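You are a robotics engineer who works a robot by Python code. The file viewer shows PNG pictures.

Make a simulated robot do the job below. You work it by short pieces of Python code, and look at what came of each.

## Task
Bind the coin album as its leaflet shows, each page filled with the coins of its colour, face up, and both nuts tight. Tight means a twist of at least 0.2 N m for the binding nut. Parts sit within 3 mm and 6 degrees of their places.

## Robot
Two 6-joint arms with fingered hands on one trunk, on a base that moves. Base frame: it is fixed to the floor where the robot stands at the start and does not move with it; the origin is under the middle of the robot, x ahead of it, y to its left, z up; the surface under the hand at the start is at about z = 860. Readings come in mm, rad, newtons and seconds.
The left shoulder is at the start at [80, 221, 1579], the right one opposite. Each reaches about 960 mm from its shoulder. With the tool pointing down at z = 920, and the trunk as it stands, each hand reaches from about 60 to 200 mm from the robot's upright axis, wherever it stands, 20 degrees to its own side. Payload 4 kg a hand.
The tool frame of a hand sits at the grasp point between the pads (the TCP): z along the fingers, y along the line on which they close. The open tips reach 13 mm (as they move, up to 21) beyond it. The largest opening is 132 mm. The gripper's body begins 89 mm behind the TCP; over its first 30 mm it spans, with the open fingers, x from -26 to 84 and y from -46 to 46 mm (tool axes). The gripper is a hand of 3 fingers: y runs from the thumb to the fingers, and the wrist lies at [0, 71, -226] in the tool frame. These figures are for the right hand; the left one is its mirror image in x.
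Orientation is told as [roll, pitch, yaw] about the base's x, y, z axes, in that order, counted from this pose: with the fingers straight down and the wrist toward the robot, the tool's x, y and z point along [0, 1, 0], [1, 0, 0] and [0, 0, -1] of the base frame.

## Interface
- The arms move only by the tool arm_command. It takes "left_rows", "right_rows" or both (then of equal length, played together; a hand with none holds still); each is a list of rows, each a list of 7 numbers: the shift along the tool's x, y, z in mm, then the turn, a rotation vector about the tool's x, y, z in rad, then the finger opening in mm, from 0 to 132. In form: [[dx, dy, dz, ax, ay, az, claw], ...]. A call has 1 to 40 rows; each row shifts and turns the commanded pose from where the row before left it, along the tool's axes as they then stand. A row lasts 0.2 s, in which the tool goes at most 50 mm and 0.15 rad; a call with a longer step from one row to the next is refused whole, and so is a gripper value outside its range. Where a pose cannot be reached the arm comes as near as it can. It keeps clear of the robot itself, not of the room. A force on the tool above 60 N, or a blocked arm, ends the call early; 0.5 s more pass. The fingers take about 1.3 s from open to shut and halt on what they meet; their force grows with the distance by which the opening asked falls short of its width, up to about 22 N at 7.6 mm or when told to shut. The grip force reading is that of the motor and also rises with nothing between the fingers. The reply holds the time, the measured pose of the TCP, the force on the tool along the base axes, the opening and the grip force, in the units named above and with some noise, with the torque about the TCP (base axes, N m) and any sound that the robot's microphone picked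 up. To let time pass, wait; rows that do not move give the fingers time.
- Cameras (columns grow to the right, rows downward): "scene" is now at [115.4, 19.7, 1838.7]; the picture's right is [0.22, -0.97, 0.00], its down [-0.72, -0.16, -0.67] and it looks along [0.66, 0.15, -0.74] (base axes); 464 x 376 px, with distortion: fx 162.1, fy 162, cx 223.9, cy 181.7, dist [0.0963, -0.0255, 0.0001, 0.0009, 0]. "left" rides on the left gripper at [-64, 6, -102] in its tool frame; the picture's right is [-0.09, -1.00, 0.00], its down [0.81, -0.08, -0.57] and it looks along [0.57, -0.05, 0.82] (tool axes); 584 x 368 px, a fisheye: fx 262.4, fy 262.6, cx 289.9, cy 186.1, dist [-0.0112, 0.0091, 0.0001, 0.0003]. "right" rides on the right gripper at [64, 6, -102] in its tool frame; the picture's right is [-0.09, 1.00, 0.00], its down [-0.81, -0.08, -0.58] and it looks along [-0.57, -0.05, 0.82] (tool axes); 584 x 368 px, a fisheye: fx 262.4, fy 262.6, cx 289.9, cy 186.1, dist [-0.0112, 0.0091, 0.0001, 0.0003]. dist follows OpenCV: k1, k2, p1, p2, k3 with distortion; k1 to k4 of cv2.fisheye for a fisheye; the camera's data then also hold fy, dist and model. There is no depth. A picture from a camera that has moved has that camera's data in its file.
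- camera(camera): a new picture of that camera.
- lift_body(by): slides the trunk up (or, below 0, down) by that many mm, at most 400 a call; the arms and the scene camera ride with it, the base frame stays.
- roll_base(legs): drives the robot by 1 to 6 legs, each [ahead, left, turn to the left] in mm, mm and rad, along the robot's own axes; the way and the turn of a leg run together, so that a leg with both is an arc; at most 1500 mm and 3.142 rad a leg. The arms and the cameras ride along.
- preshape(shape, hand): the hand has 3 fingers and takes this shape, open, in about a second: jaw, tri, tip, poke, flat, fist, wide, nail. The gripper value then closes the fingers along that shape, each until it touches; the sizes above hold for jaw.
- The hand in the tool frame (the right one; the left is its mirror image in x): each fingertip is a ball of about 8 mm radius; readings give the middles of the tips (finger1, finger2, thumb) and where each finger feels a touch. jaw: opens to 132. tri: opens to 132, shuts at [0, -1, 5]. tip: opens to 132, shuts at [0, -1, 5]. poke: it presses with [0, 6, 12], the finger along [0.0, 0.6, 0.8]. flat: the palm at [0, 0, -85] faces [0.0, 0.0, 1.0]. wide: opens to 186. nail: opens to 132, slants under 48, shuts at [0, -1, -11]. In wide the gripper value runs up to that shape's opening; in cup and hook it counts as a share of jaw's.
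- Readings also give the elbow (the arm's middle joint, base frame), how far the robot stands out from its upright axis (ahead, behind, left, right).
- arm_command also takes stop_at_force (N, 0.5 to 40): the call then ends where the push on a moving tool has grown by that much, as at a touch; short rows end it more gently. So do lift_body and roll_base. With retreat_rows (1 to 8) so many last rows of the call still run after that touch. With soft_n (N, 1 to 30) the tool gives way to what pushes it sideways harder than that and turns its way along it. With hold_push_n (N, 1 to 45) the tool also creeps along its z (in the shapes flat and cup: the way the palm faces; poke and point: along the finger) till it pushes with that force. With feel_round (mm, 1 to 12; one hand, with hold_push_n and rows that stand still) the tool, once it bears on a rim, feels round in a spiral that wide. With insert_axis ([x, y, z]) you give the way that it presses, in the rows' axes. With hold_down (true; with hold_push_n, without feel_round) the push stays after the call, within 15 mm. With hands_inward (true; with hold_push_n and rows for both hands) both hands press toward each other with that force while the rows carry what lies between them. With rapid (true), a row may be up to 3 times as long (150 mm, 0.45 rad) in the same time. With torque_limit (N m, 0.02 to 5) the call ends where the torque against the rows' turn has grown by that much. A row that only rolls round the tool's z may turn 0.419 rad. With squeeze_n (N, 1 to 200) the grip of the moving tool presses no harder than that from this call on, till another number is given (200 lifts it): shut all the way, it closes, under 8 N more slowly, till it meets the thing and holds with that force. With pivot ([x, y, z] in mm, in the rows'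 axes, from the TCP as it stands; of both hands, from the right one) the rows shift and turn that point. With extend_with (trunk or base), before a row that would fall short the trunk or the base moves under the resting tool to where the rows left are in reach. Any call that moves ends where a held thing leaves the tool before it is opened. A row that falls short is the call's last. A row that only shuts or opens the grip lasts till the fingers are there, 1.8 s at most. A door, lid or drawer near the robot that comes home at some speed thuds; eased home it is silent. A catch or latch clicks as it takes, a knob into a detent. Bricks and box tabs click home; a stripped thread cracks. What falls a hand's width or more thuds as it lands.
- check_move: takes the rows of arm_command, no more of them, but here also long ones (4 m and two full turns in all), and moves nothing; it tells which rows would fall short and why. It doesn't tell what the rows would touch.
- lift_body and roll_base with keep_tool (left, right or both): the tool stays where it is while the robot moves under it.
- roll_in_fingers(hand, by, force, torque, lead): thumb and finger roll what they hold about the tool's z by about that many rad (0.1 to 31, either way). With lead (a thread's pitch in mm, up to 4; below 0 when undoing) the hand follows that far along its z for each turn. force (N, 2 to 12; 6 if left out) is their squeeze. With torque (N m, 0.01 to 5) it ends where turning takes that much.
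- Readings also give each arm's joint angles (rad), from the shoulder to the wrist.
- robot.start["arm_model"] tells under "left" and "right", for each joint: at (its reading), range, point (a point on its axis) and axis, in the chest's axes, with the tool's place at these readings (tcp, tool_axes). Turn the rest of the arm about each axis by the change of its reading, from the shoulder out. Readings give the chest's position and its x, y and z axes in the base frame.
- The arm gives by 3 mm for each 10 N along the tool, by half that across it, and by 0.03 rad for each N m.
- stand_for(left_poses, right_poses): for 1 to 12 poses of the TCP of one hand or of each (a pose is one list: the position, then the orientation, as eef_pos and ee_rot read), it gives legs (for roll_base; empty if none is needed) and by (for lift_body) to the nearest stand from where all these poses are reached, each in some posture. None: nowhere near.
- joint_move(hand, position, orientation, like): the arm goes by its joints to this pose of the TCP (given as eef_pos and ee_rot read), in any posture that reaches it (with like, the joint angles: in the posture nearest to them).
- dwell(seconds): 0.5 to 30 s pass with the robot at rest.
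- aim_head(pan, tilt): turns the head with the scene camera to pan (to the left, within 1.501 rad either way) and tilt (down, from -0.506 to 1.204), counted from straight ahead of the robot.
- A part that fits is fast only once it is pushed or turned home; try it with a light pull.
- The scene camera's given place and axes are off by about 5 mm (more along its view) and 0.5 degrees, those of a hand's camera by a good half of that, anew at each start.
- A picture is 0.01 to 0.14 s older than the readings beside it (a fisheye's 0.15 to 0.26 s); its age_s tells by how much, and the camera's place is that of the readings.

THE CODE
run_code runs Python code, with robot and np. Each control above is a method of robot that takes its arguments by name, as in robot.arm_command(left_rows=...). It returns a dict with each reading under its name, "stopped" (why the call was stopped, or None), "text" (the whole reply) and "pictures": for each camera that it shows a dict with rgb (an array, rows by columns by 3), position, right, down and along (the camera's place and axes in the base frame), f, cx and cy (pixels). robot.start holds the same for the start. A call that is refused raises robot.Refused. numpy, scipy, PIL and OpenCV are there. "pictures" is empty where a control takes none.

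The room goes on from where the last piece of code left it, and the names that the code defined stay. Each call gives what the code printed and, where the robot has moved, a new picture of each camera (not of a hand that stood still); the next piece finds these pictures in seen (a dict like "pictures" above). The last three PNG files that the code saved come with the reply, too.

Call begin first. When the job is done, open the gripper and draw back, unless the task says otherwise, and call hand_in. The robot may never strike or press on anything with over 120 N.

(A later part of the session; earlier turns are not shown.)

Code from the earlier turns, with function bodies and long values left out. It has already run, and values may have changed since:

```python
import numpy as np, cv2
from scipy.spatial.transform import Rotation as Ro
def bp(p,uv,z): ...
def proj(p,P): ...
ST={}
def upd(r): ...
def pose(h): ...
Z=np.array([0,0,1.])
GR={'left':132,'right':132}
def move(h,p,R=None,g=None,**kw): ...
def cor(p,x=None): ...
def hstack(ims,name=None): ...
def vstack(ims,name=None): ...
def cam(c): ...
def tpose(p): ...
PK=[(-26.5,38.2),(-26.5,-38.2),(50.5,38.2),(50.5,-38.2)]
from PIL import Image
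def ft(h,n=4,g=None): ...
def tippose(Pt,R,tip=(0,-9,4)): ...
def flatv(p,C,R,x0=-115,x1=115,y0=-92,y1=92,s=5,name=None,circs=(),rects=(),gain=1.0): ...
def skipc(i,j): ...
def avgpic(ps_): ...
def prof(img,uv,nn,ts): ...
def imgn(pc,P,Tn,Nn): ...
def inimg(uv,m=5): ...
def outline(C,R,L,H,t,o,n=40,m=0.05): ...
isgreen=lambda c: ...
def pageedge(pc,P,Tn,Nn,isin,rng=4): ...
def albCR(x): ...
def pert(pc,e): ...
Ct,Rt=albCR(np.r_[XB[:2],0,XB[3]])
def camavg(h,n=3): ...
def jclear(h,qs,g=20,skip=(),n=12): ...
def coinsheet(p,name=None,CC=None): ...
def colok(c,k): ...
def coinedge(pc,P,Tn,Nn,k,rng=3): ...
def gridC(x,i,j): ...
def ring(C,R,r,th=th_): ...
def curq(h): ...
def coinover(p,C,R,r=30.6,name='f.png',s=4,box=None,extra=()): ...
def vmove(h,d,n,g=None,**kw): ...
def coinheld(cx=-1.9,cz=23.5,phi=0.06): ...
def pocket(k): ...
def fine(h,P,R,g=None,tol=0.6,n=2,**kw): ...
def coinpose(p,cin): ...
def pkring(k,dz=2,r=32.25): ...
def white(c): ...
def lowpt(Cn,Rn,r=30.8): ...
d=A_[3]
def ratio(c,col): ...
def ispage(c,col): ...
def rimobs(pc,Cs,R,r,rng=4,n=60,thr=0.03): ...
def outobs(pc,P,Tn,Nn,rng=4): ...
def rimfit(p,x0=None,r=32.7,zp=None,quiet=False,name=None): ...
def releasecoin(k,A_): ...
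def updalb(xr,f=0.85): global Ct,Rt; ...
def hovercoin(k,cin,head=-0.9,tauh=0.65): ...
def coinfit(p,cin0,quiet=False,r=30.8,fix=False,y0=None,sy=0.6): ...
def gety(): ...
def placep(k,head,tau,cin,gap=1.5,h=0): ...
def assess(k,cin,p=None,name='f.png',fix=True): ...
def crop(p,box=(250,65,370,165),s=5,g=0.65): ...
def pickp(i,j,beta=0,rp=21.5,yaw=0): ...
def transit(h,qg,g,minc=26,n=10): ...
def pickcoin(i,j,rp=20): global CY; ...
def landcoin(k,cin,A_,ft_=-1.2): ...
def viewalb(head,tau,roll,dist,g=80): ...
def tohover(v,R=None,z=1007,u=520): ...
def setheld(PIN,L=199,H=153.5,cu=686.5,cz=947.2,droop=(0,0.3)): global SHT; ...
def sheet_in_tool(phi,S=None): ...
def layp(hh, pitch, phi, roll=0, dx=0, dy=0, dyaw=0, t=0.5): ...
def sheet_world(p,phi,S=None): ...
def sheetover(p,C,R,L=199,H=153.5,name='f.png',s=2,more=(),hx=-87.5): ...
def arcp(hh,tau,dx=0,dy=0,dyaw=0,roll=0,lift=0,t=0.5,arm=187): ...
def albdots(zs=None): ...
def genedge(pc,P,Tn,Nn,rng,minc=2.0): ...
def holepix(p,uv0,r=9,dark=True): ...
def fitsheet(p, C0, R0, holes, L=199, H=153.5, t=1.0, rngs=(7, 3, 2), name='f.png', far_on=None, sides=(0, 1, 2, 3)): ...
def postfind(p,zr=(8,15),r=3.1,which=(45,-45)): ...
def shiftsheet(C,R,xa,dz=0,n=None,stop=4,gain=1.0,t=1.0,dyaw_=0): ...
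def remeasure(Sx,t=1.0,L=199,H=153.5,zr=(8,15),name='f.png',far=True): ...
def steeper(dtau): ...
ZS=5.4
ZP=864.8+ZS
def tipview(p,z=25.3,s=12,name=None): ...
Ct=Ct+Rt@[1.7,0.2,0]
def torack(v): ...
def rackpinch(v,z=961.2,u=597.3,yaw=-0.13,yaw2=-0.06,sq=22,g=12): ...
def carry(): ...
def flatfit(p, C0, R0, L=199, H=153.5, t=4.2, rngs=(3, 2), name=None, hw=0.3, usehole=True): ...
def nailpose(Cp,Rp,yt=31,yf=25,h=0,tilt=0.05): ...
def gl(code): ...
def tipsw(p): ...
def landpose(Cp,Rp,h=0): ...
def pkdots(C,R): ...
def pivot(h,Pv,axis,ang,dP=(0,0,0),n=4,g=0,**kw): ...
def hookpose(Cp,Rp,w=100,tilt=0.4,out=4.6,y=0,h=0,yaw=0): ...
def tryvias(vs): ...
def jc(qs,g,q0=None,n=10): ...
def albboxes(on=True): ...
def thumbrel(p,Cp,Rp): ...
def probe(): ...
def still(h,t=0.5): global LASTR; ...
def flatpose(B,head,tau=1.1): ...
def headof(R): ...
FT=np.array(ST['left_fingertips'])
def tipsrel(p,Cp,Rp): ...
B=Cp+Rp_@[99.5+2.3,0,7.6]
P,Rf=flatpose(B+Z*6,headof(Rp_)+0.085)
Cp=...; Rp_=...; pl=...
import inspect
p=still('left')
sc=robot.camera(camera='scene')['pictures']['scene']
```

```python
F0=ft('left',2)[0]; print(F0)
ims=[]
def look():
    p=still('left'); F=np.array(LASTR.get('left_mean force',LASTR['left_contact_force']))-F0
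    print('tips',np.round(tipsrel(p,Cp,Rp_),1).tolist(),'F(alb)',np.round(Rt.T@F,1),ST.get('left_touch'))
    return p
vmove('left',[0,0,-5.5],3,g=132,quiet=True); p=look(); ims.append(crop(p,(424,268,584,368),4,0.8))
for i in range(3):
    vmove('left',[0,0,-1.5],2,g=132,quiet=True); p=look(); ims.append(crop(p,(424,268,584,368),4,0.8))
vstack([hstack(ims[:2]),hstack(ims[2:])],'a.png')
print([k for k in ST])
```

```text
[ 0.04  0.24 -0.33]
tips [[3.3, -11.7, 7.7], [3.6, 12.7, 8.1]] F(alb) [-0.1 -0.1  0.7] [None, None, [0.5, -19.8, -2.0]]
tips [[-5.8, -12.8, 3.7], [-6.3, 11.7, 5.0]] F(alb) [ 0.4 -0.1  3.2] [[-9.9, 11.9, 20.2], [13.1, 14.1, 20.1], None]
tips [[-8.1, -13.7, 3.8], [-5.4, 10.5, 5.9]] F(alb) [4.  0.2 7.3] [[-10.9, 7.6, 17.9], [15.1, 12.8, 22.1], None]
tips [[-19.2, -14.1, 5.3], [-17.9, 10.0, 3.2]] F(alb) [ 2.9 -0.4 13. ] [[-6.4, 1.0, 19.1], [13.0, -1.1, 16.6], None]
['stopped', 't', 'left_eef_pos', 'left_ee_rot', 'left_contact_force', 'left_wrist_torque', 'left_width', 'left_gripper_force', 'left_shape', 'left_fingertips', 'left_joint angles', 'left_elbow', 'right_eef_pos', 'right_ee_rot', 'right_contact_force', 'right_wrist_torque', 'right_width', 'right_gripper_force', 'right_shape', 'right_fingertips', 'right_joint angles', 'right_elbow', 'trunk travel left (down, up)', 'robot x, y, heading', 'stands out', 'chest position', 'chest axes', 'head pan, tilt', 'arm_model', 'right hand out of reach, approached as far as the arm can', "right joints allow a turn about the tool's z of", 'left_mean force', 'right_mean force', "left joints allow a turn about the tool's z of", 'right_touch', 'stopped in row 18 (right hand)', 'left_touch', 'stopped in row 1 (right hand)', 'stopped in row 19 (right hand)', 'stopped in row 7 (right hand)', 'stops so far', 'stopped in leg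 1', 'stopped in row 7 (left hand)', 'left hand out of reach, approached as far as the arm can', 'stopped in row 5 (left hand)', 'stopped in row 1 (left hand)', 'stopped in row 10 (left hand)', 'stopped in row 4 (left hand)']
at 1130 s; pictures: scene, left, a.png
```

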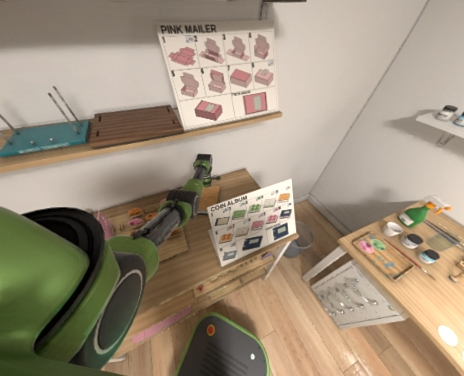

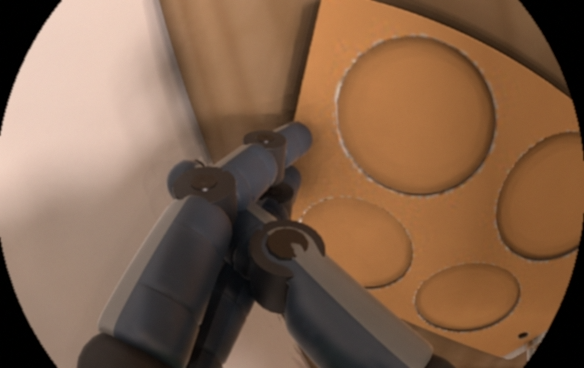

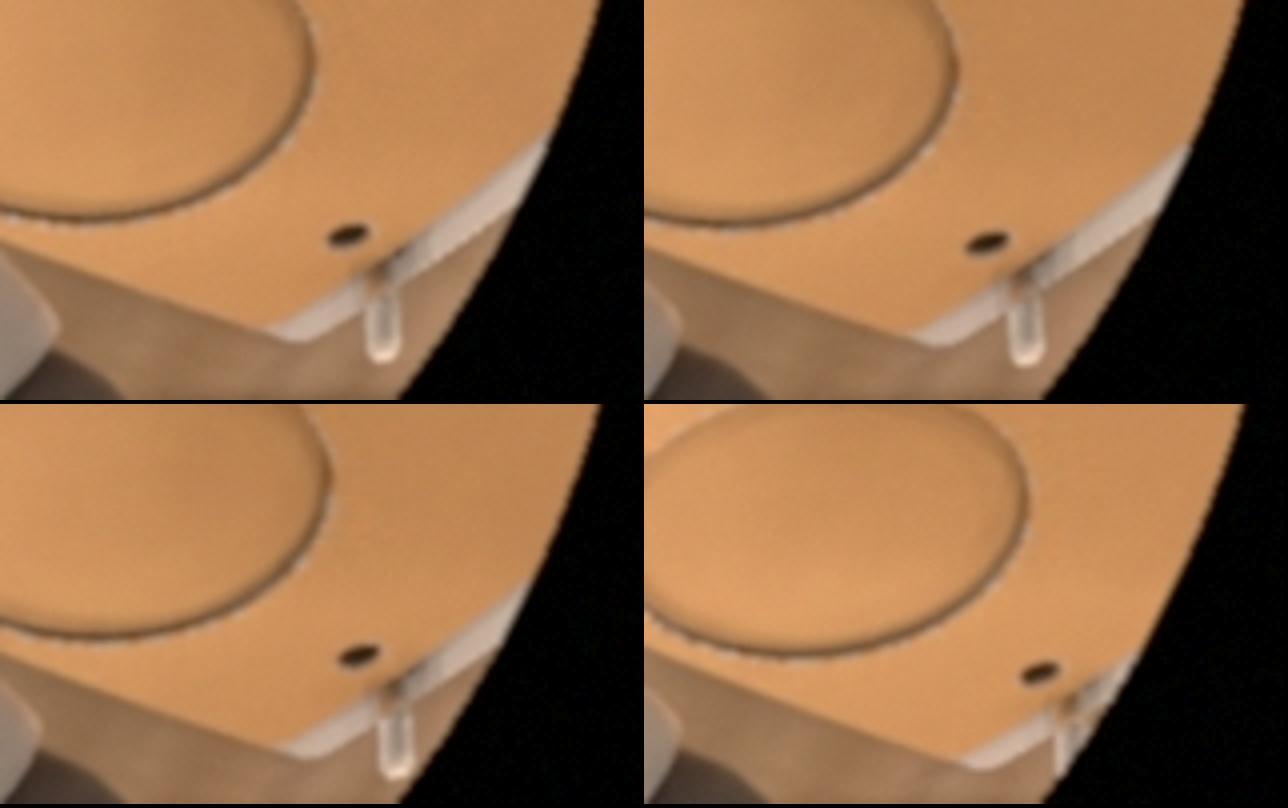

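```python
print(LASTR['text'])
Image.fromarray(p['rgb']).resize((1168,736),Image.BICUBIC).save('a.png')
print(GR, pose('left'))
```

```text
t: 1129.7
left_eef_pos: [1044.6, 24.1, 887.7]
left_ee_rot: [-0.001, -0.479, 0.209]
left_contact_force: [1.4, -0.3, 12.6]
left_mean force: [2.96, 0.16, 12.62]
left_wrist_torque: [0.01, -0.08, 0.09]
left_width: 126.1
left_gripper_force: 0.0
left_shape: flat
left_fingertips: [[-12.2, -1.6, 10.0], [11.7, 0.5, 13.3], [0.3, 41.4, -12.1]]
left_touch: [[-6.4, 1.0, 19.1], [13.0, -1.1, 16.6], -]
left_joint angles: [0.276, 0.86, 0.0, 0.62, 0.03, -1.698, 0.119]
left_elbow: [668.5, -13.4, 1191.4]
right_eef_pos: [277.1, -770.2, 930.3]
right_ee_rot: [-0.126, -0.041, 0.472]
right_contact_force: [0.1, 0.9, 0.6]
right_mean force: [0.11, 0.62, -0.14]
right_wrist_torque: [-0.04, -0.03, -0.02]
right_width: 29.5
right_gripper_force: 0.2
right_shape: jaw
right_fingertips: [[11.8, 22.1, 6.1], [-12.0, 22.8, 5.4], [-0.2, -23.9, 3.7]]
right_joint angles: [1.223, -0.309, 0.0, 2.347, -0.586, -1.677, -2.007]
right_elbow: [265.2, -398.9, 1035.9]
trunk travel left (down, up): [-657.0, 183.0]
robot x, y, heading: [239.7, -243.9, -0.19]
stands out: [783.0, 290.0, 447.0, 557.0]
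chest position: [241.3, -243.4, 1406.1]
chest axes: [[0.9827, -0.185, -0.0008], [0.185, 0.9827, 0.0006], [0.0007, -0.0007, 1.0]]
head pan, tilt: [0.398, 0.801]
stops so far: 1
{'left': 132, 'right': 30.0} (array([1044.6,   24.1,  887.7]), array([[-0.21,  0.87,  0.45],
       [ 0.98,  0.18,  0.09],
       [-0.  ,  0.46, -0.89]]))
at 1130 s; pictures: a.png
```

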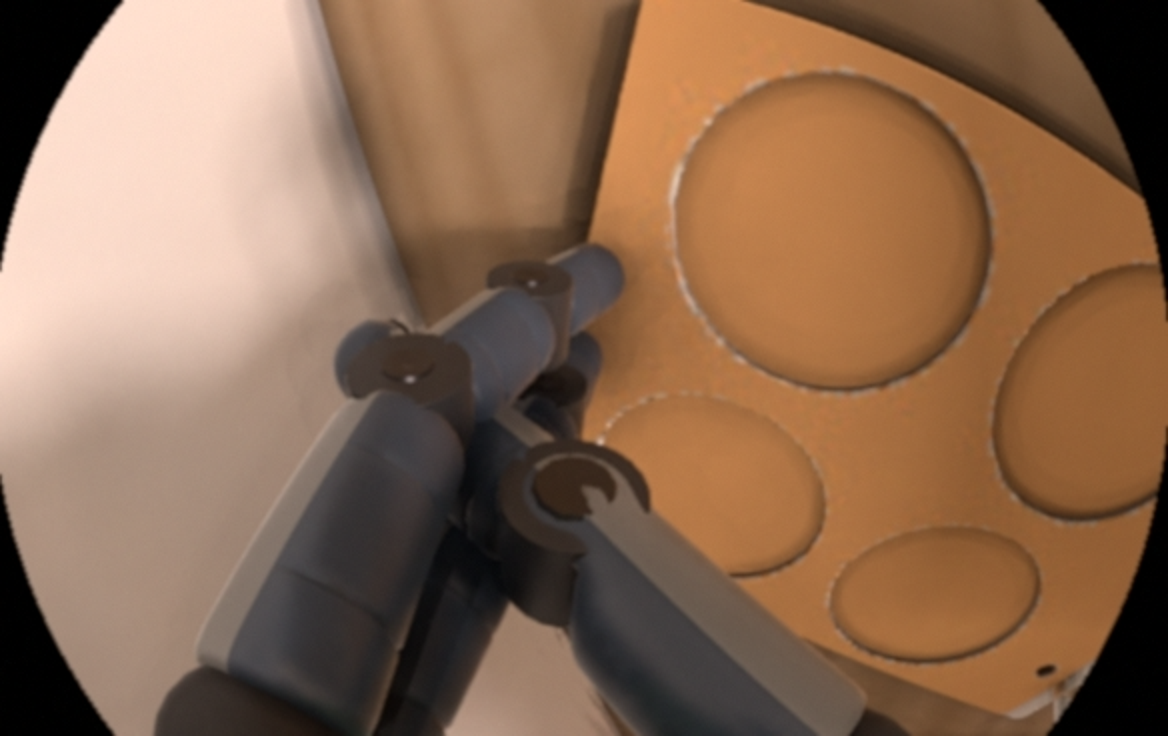

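```python
vmove('left',[0,0,14],4,g=132,quiet=True); upd(robot.dwell(seconds=1.0)); p=still('left'); print(ST['left_fingertips'],pose('left')[0],LASTR['left_contact_force'])
Image.fromarray(p['rgb']).resize((1168,736),Image.BICUBIC).save('a.png')
flatv(p,Cp,Rp_,-135,125,-100,100,s=4,circs=[(x_,y_,32.7) for x_,y_ in PK]+[(-87.5,45,4),(-87.5,-45,4)],rects=[(199,153.5)],name='b.png');
```

```text
[[-11.9, 7.9, 14.5], [12.3, 8.7, 13.1], [-0.6, 41.6, -12.0]] [1042.3   23.7  895.9] [0.1, -0.1, 0.6]
at 1133 s; pictures: scene, left, a.png, b.png
```

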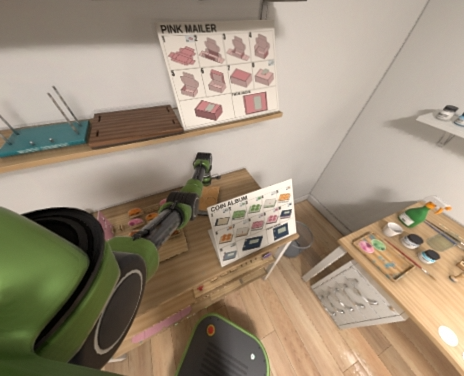

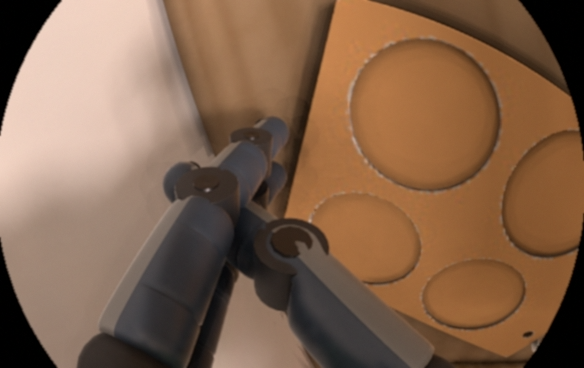

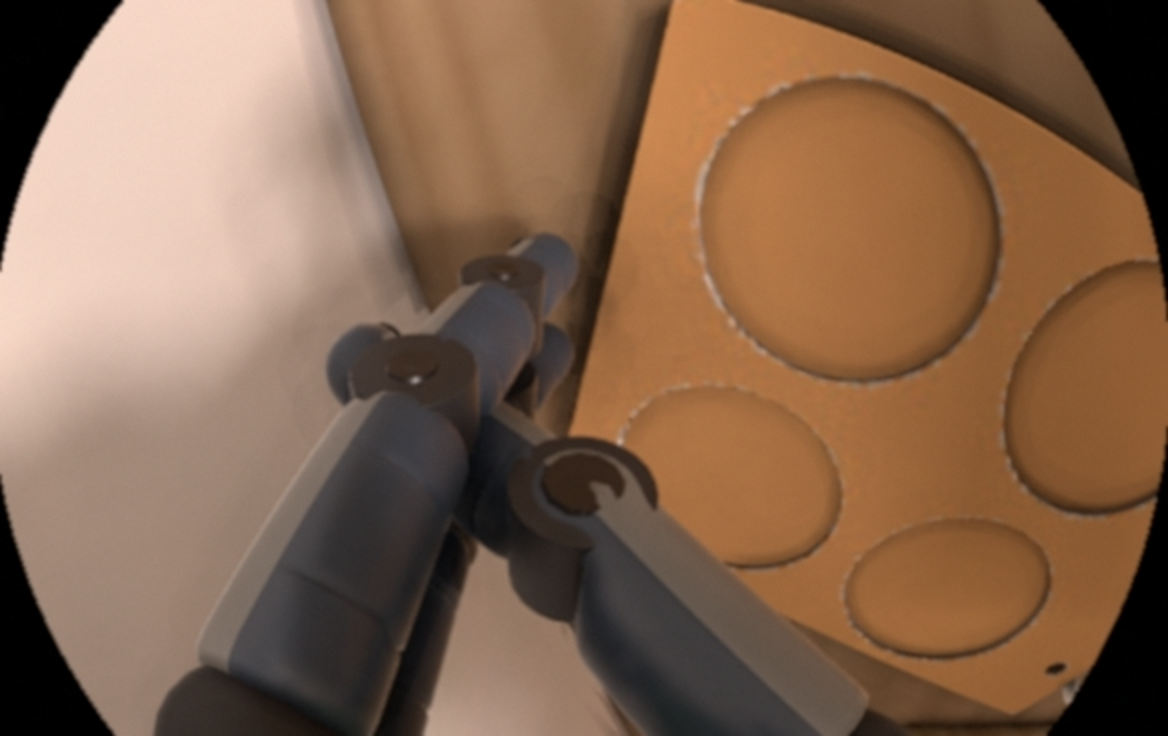

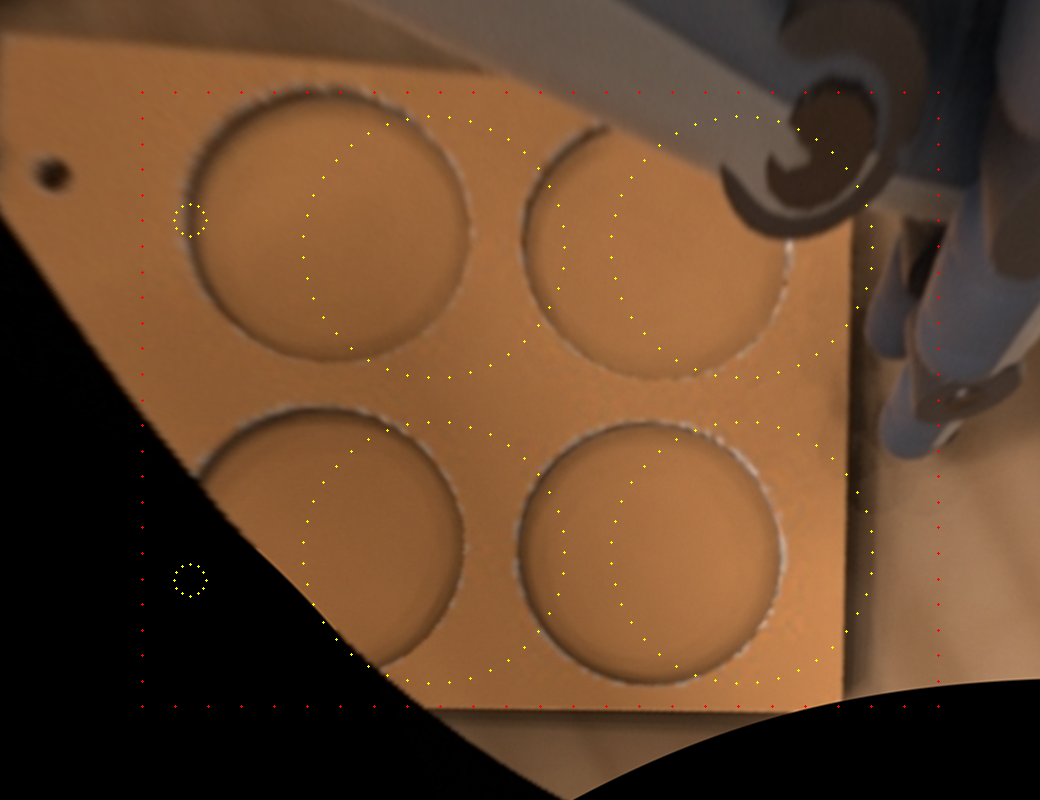

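```python
vmove('left',[0,0,50],4,g=132,quiet=True)
print(ZP,ZS)
p=viewalb(-0.8,0.75,-0.9,215,g=132)
Image.fromarray(p['rgb']).resize((1168,736),Image.BICUBIC).save('a.png')
flatv(p,Ct,Rt,-150,125,-110,110,s=4,circs=[(-87.5,45,3),(-87.5,-45,3)],rects=[(208,162)],name='b.png');
```

```text
870.1999999999999 5.4
at 1136 s; pictures: scene, left, a.png, b.png
```

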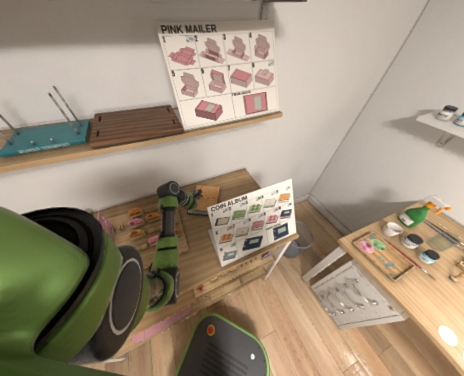

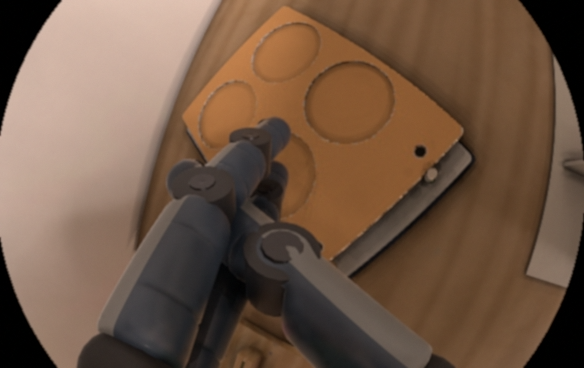

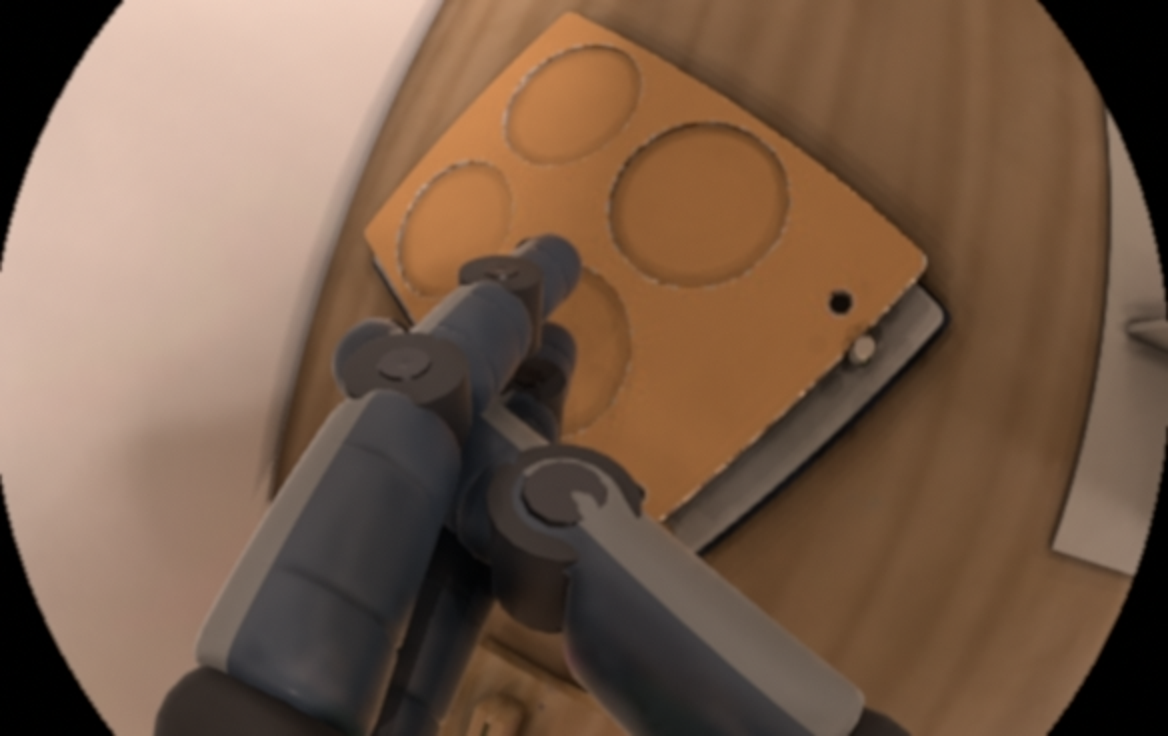

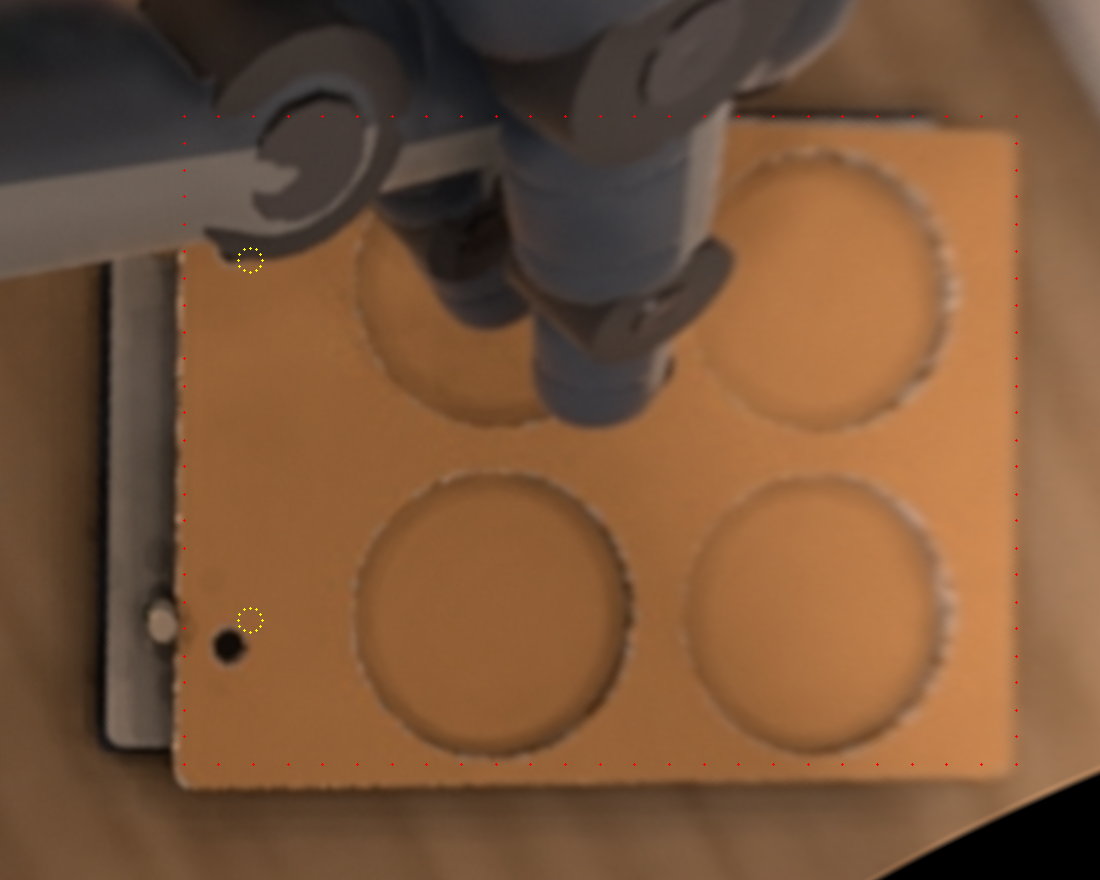

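```python
from scipy.optimize import least_squares
def pnp(p,pts,uv,C0,R0_,w=(30,30,30,.5,.5,.5)):
    pc=cor(p); pts=np.array(pts,float); uv=np.array(uv,float)
    CR=lambda x:(C0+R0_@x[:3],R0_@Ro.from_rotvec(x[3:]).as_matrix())
    def res(x):
        C,R=CR(x); return np.concatenate([(proj(pc,C+pts@R.T)-uv).ravel(),x/np.array(w)])
    s=least_squares(res,np.zeros(6)); print(np.round(s.x,3),np.round(s.fun[:-6],1)); return CR(s.x)
Cq,Rq=pnp(p,[(-99.5,-76.75,0),(99.5,-76.75,0),(99.5,76.75,0),(-87.5,-45,0)],np.array([(931,260),(570,10),(364,233),(840,301)])/2-.25,Cp-Rt[:,0]*21,Rp_)
def fit6(ps,C0,R0_,L=199,H=153.5,t=4.2,rngs=(3,2,1.5),pk=True,mask=None):
    x=np.zeros(6)
    CR=lambda x:(C0+R0_@x[:3],R0_@Ro.from_rotvec(x[3:]*1e-2).as_matrix())
    def pts(C,R,o):
        P,Tn,Nn,sid=outline(C,R,L,H,t,o,n=36)
        return P,Tn,Nn,((o-P)*Nn).sum(1)<0
    for rng in rngs:
        C,R=CR(x); data=[]
        for p in ps:
            pc=cor(p); o=np.array(pc['position']); P,Tn,Nn,vis=pts(C,R,o); uv,n,ok=genedge(pc,P,Tn,Nn,rng); ok&=vis
            hs=[]
            for y in (45,-45):
                try: hs.append(holepix(p,proj(pc,(C+R@[-87.5,y,0])[None])[0],r=8))
                except Exception: hs.append(None)
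            data.append((pc,o,uv,n,ok,hs))
        def res(x):
            C,R=CR(x); out=[x/[6,6,6,6,6,6]]
            for pc,o,uv,n,ok,hs in data:
                out.append(((proj(pc,pts(C,R,o)[0])-uv)*n).sum(1)[ok]/1.2)
                out+=[(proj(pc,(C+R@[-87.5,y,0])[None])[0]-h)/0.4 for y,h in zip((45,-45),hs) if h is not None]
            return np.concatenate(out)
        s=least_squares(res,x,loss='soft_l1'); x=s.x
    print('fit6',np.round(x,2),[(d[4].sum(),[h is not None for h in d[5]]) for d in data],np.sqrt(np.mean(s.fun**2)).round(2))
    return CR(x)
def rel(C,R,L=199,H=153.5):
    for nm,q in (('holeL',(-87.5,45,0)),('holeR',(-87.5,-45,0)),('farL',(L/2,H/2,0)),('farR',(L/2,-H/2,0))): print(nm,np.round(Rt.T@(C+R@np.array(q)-Ct),1),end=' ')
    print()
rel(Cq,Rq)
sheetover(p,Cq,Rq,name='a.png');
```

```text
[-0.44 -1.11  3.62 -0.    0.06 -0.02] [ 0.  -0.1 -0.2  0.2  0.1 -0.3  0.1  0.2]
holeL [-93.8  42.5  18.3] holeR [-94.6 -47.5  18.6] farL [93.2 72.4  7.8] farR [ 91.8 -81.1   8.3]
at 1136 s; pictures: a.png
```

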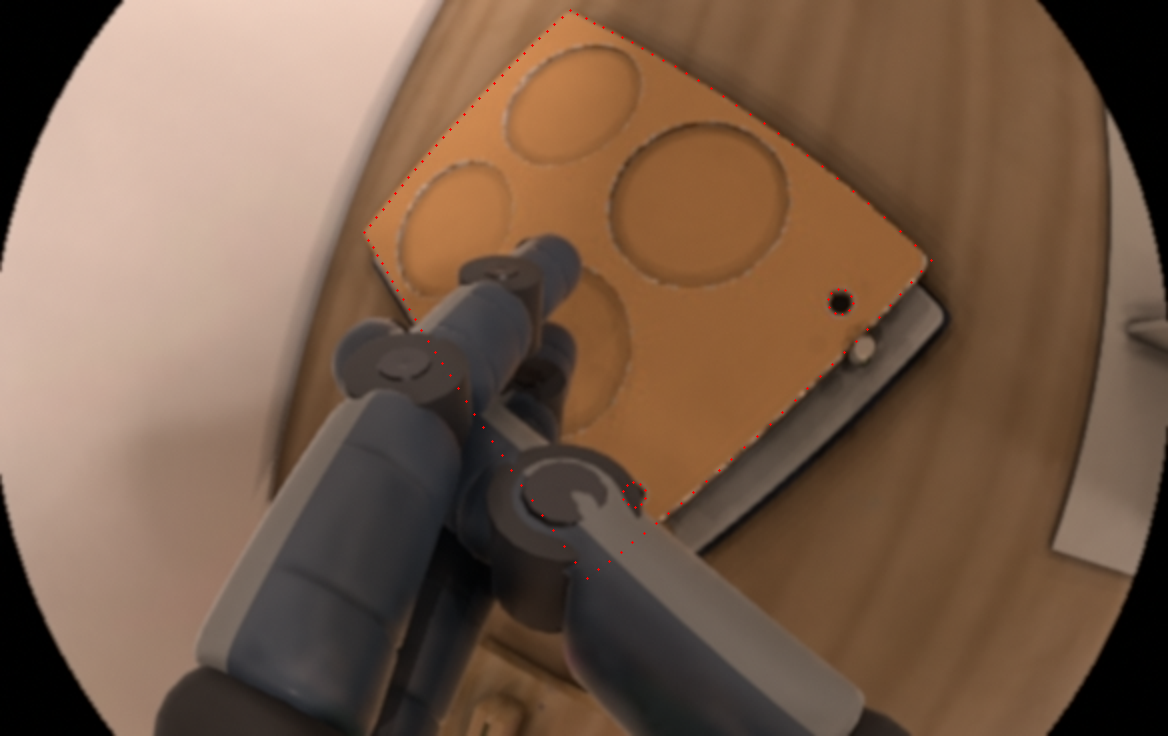

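```python
p1=p
vmove('left',-Rt[:,0]*45+Rt[:,1]*25+Z*0,4,g=132,quiet=True); upd(robot.dwell(seconds=0.5)); p2=avgpic([cam('left') for _ in range(3)])
Image.fromarray(p2['rgb']).resize((1752,1104),Image.BICUBIC).save('a.png')
C1=Ct-Rt[:,0]*21.3+Rt[:,1]*1.5
hstack([flatv(p2,C1+Z*z,Rt,-120,-60,-95,95,s=5,circs=[(-87.5,45,3),(-87.5,-45,3)],rects=[rc],gain=1.3) for z,rc in ((0,(208,162)),(5.4,(199,153.5)),(25.3,(199,153.5)))],'b.png');
```

```text
at 1138 s; pictures: scene, left, a.png, b.png
```

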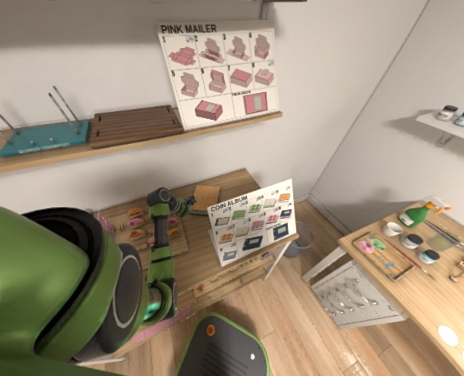

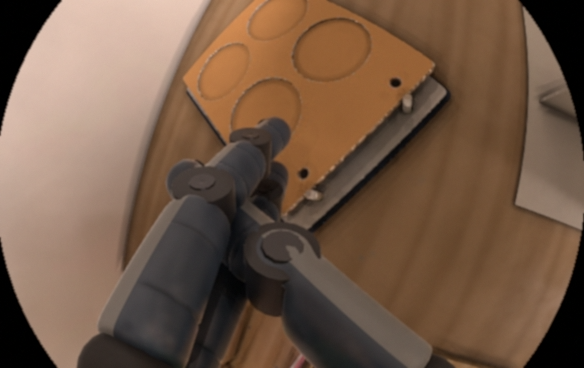

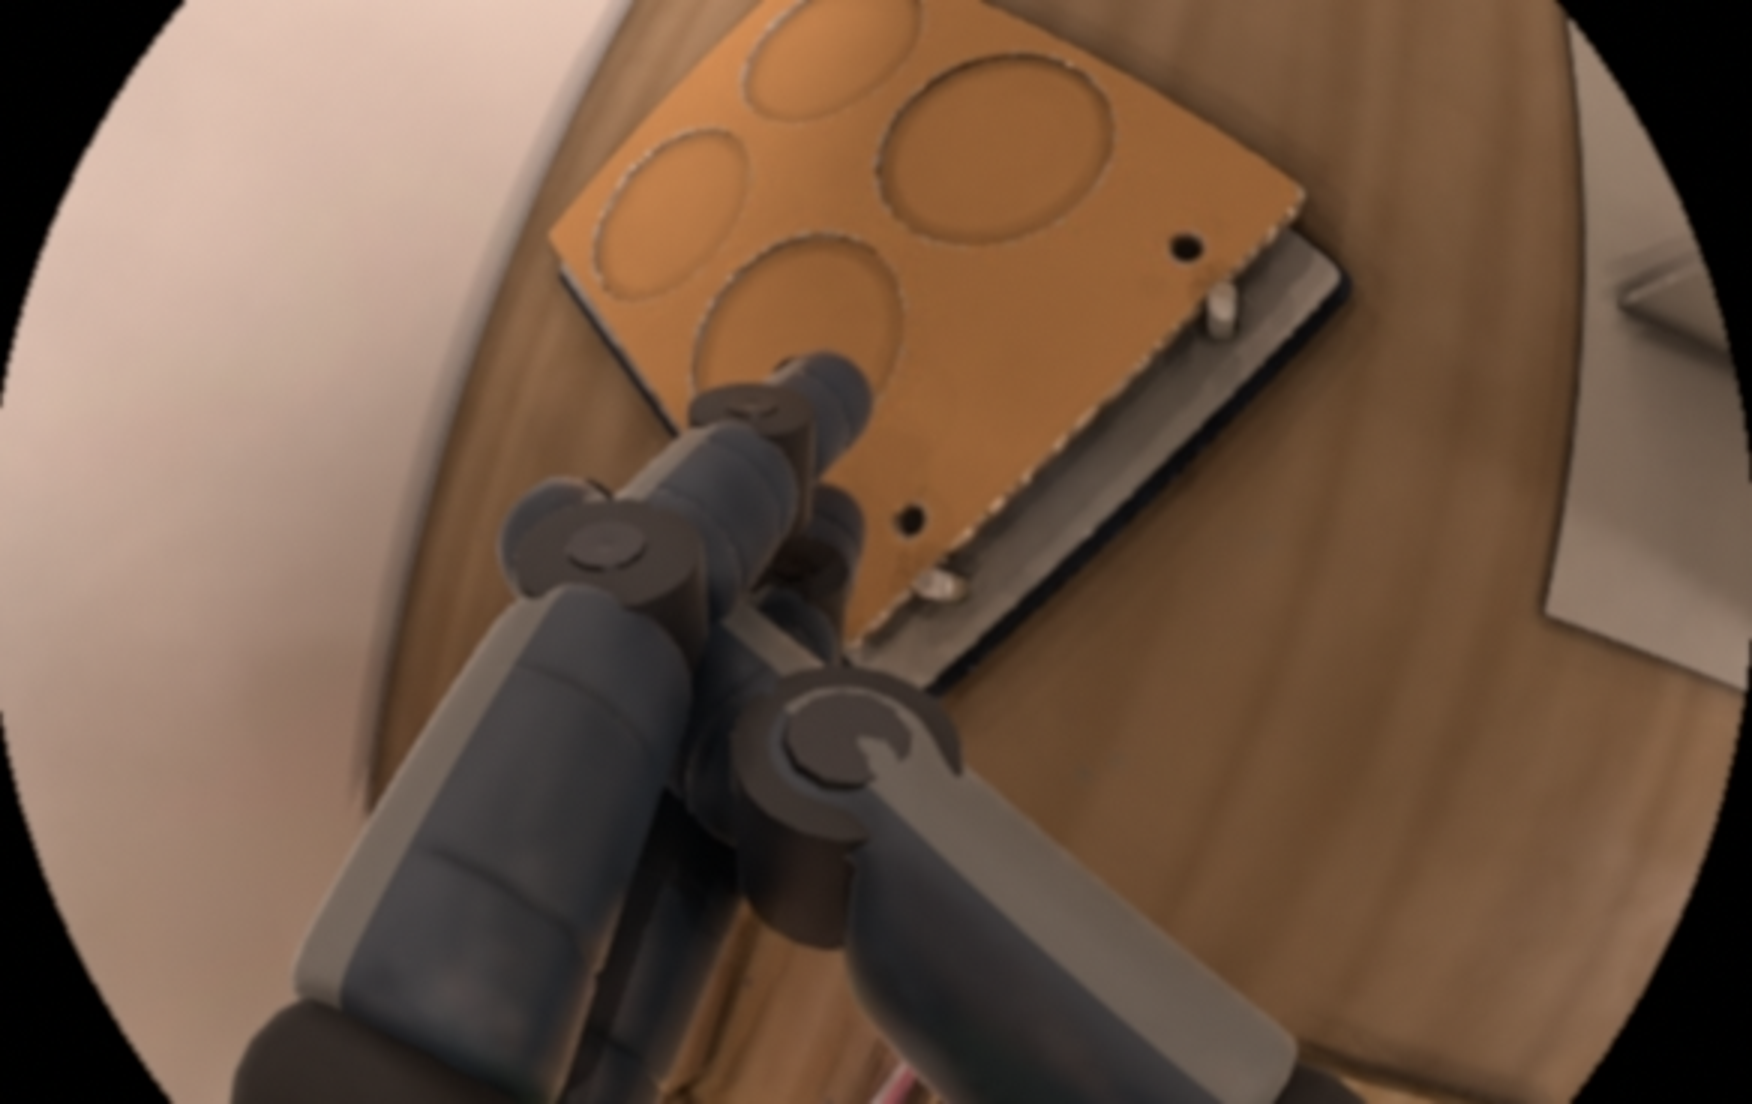

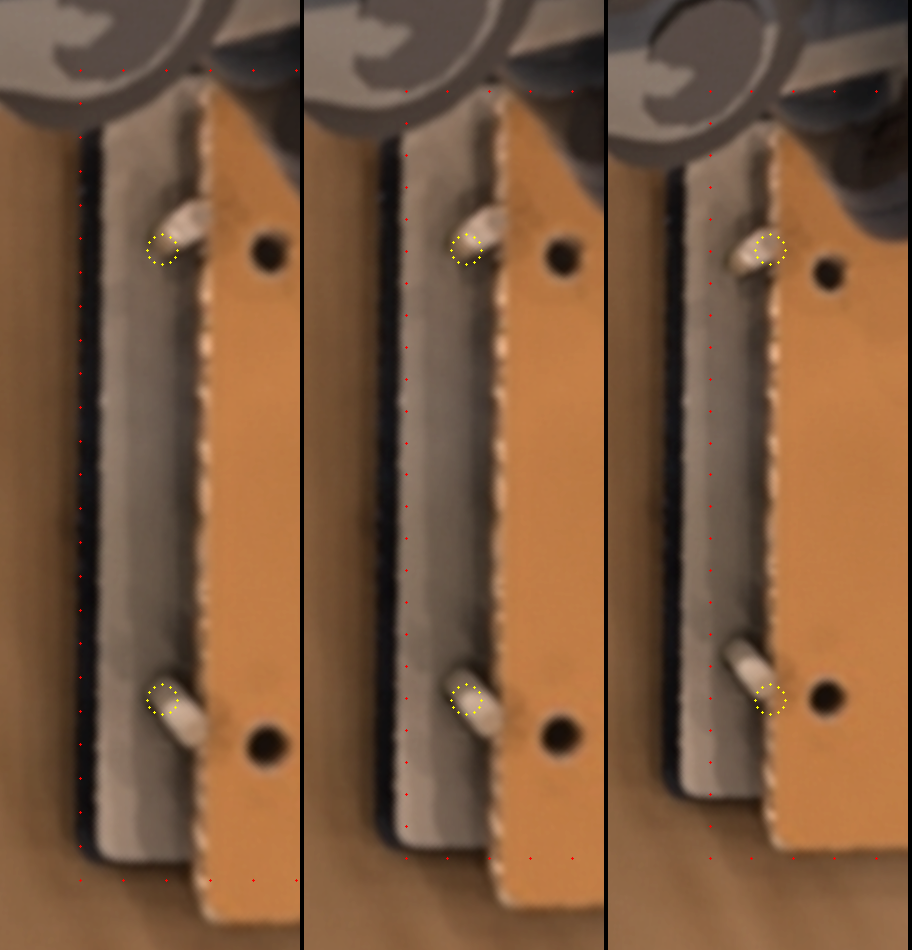

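```python
def ray(p,uv):
    pc=cor(p); o=np.array(pc['position']); q=bp(pc,np.array([uv],float),800.)[0] if True else None
    d=q-o; return o,d/np.linalg.norm(d)
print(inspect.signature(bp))
def tri(obs):
    A=np.zeros((3,3)); b=np.zeros(3)
    for p,uv in obs:
        o,d=ray(p,uv); M=np.eye(3)-np.outer(d,d); A+=M; b+=M@o
    return np.linalg.solve(A,b)
h1=holepix(p1,np.array([419.7,150.2]),r=8); h2=holepix(p2,np.array([395,82.]),r=8); print(h1,h2)
print(Rt.T@(tri([(p1,h1),(p2,h2)])-C1))
C6,R6=fit6([p1,p2],Cq,Rq); Ct_=Ct; rel(C6,R6)
vstack([hstack([crop(p1,(405,150,455,195),12,0.8),crop(p2,(382,80,432,125),12,0.8)]),hstack([crop(p2,(288,170,338,215),12,0.8),crop(p,(288,170,338,215),12,0.8)])],'a.png');
```

```text
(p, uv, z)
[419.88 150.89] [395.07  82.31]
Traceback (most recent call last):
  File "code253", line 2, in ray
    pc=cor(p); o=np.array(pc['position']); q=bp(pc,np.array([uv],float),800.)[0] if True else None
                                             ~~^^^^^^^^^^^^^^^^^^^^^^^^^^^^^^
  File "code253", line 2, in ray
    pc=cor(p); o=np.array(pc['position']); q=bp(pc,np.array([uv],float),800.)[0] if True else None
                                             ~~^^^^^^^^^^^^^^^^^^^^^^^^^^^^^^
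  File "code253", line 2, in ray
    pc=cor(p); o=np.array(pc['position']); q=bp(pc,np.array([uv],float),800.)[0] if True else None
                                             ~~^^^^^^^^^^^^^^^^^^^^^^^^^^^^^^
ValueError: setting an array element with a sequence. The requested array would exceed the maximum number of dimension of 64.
at 1138 s; pictures: none, as the robot has not moved
```

```python
import dis,types
def names(co):
    s=set(co.co_names)
    for c in co.co_consts:
        if isinstance(c,types.CodeType): s|=names(c)
    return s
for n,f in list(globals().items()):
    if isinstance(f,types.FunctionType) and f.__code__.co_filename.startswith('code'):
        u=names(f.__code__)&{'ray','tri','rel','pnp','look','fit6','p1','p2','C1','F0','h1','h2'}
        if u: print(n,f.__code__.co_filename,u)
dis.dis(bp)
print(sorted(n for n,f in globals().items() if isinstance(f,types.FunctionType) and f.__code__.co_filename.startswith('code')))
import gc
for o in gc.get_objects():
    if isinstance(o,types.FunctionType) and o.__name__ in('ray','tri') and o.__code__.co_filename.startswith('code'): print(o,o.__code__.co_filename)
import linecache
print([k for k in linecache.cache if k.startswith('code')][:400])
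```

```text
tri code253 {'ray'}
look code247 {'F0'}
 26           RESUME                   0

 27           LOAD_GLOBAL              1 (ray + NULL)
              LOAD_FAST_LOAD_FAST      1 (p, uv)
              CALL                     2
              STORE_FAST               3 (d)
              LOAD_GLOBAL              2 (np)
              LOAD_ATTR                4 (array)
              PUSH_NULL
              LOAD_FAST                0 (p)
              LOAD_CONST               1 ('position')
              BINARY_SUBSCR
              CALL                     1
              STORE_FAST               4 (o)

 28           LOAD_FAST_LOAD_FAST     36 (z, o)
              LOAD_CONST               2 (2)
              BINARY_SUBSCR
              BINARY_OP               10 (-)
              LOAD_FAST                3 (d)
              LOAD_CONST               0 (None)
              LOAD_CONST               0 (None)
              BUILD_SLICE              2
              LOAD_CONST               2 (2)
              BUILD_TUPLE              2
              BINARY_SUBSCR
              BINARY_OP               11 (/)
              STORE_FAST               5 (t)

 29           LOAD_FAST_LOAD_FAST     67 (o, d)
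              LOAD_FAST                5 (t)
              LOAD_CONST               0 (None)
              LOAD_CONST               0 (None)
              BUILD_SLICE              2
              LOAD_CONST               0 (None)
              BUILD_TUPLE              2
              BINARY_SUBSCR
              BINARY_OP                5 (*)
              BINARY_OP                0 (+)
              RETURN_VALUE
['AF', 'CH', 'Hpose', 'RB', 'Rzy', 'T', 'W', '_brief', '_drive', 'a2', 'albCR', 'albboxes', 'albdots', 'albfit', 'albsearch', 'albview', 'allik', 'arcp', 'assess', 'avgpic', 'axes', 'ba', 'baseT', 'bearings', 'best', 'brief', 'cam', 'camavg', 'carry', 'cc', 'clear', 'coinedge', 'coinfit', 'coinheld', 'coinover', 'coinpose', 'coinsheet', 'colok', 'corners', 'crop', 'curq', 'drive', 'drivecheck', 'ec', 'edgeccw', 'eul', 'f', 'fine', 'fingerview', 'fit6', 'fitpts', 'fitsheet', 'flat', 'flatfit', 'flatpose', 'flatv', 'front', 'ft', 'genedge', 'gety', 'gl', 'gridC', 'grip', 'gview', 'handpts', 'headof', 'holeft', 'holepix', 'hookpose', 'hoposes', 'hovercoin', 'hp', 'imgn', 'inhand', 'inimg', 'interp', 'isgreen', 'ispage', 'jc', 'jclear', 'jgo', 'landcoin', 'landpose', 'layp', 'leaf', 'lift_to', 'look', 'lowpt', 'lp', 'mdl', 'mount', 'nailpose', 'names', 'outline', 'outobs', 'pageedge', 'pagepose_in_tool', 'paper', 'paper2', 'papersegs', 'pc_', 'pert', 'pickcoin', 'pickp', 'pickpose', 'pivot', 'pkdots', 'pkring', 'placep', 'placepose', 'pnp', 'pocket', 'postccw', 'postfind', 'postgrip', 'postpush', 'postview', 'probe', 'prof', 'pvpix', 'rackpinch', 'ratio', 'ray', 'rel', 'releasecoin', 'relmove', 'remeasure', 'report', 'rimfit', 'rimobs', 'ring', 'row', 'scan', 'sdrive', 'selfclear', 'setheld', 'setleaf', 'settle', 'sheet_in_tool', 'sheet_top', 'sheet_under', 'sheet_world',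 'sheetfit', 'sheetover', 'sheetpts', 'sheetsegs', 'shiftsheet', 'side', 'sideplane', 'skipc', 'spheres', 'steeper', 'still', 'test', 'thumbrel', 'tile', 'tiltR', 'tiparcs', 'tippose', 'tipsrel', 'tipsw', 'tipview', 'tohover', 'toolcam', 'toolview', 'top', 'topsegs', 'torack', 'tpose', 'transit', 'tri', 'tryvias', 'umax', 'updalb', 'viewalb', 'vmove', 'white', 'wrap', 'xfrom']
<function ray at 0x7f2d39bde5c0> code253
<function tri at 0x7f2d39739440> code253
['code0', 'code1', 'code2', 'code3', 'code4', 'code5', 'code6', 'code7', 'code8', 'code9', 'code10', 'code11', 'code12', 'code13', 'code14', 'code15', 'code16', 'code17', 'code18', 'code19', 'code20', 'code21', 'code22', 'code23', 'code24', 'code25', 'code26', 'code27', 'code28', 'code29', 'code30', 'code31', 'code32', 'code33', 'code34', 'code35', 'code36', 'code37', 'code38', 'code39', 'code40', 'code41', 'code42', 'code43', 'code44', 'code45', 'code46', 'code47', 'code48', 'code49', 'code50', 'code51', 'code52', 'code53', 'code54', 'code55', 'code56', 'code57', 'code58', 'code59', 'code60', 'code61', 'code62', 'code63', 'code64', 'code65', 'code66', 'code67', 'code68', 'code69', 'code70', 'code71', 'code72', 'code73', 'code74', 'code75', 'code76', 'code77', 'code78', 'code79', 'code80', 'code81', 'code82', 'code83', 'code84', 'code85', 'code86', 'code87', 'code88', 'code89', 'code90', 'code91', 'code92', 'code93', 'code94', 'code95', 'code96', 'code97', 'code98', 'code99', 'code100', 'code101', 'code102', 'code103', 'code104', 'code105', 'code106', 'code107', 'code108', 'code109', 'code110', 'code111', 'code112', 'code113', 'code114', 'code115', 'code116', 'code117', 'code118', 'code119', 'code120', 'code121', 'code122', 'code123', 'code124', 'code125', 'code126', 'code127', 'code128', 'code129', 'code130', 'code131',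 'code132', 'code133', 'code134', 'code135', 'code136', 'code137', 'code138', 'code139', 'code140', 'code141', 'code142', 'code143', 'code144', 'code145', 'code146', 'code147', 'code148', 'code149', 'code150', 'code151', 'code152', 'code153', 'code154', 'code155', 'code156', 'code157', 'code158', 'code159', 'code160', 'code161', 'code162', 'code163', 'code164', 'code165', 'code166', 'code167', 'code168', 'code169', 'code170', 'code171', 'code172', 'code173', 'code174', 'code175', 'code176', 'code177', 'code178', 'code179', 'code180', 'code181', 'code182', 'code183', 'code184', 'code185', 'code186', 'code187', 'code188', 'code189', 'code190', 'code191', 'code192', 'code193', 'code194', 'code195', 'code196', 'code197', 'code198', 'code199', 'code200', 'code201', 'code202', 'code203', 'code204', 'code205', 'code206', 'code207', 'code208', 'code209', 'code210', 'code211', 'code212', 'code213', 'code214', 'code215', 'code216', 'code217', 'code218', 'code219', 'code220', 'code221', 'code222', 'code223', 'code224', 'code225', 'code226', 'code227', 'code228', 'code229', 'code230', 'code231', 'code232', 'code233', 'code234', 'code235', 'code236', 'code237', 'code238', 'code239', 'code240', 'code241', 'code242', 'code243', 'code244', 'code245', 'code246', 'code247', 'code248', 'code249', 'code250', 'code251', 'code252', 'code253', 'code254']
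at 1138 s; pictures: none, as the robot has not moved
```

```python
import ast
def mydefs(name):
    out=[]
    for k in linecache.cache:
        if k.startswith('code') and k[4:].isdigit():
            s=''.join(linecache.cache[k][2])
            try: t=ast.parse(s)
            except Exception: continue
            for n in t.body:
                if isinstance(n,ast.FunctionDef) and n.name==name: out.append((int(k[4:]),ast.get_source_segment(s,n)))
    return sorted(out)
def src(*ns):
    for n in ns:
        d=mydefs(n); print('#',[k for k,_ in d]); print(d[-1][1] if d else n+' none')
for n in ('ray','tri','rel','pnp','look','names'): print(n,[k for k,_ in mydefs(n)])
d=[s for k,s in mydefs('ray') if k<253][-1]; print(d); exec(d)
src('move','path','cmd','pose','holepix','outline','genedge','cor','tpose')
```

```text
ray [253]
tri [253]
rel [14, 251]
pnp [84, 251]
look [247]
names [254]
Traceback (most recent call last):
  File "code255", line 16, in <module>
    d=[s for k,s in mydefs('ray') if k<253][-1]; print(d); exec(d)
      ~~~~~~~~~~~~~~~~~~~~~~~~~~~~~~~~~~~~~^^^^
IndexError: list index out of range
at 1138 s; pictures: none, as the robot has not moved
```

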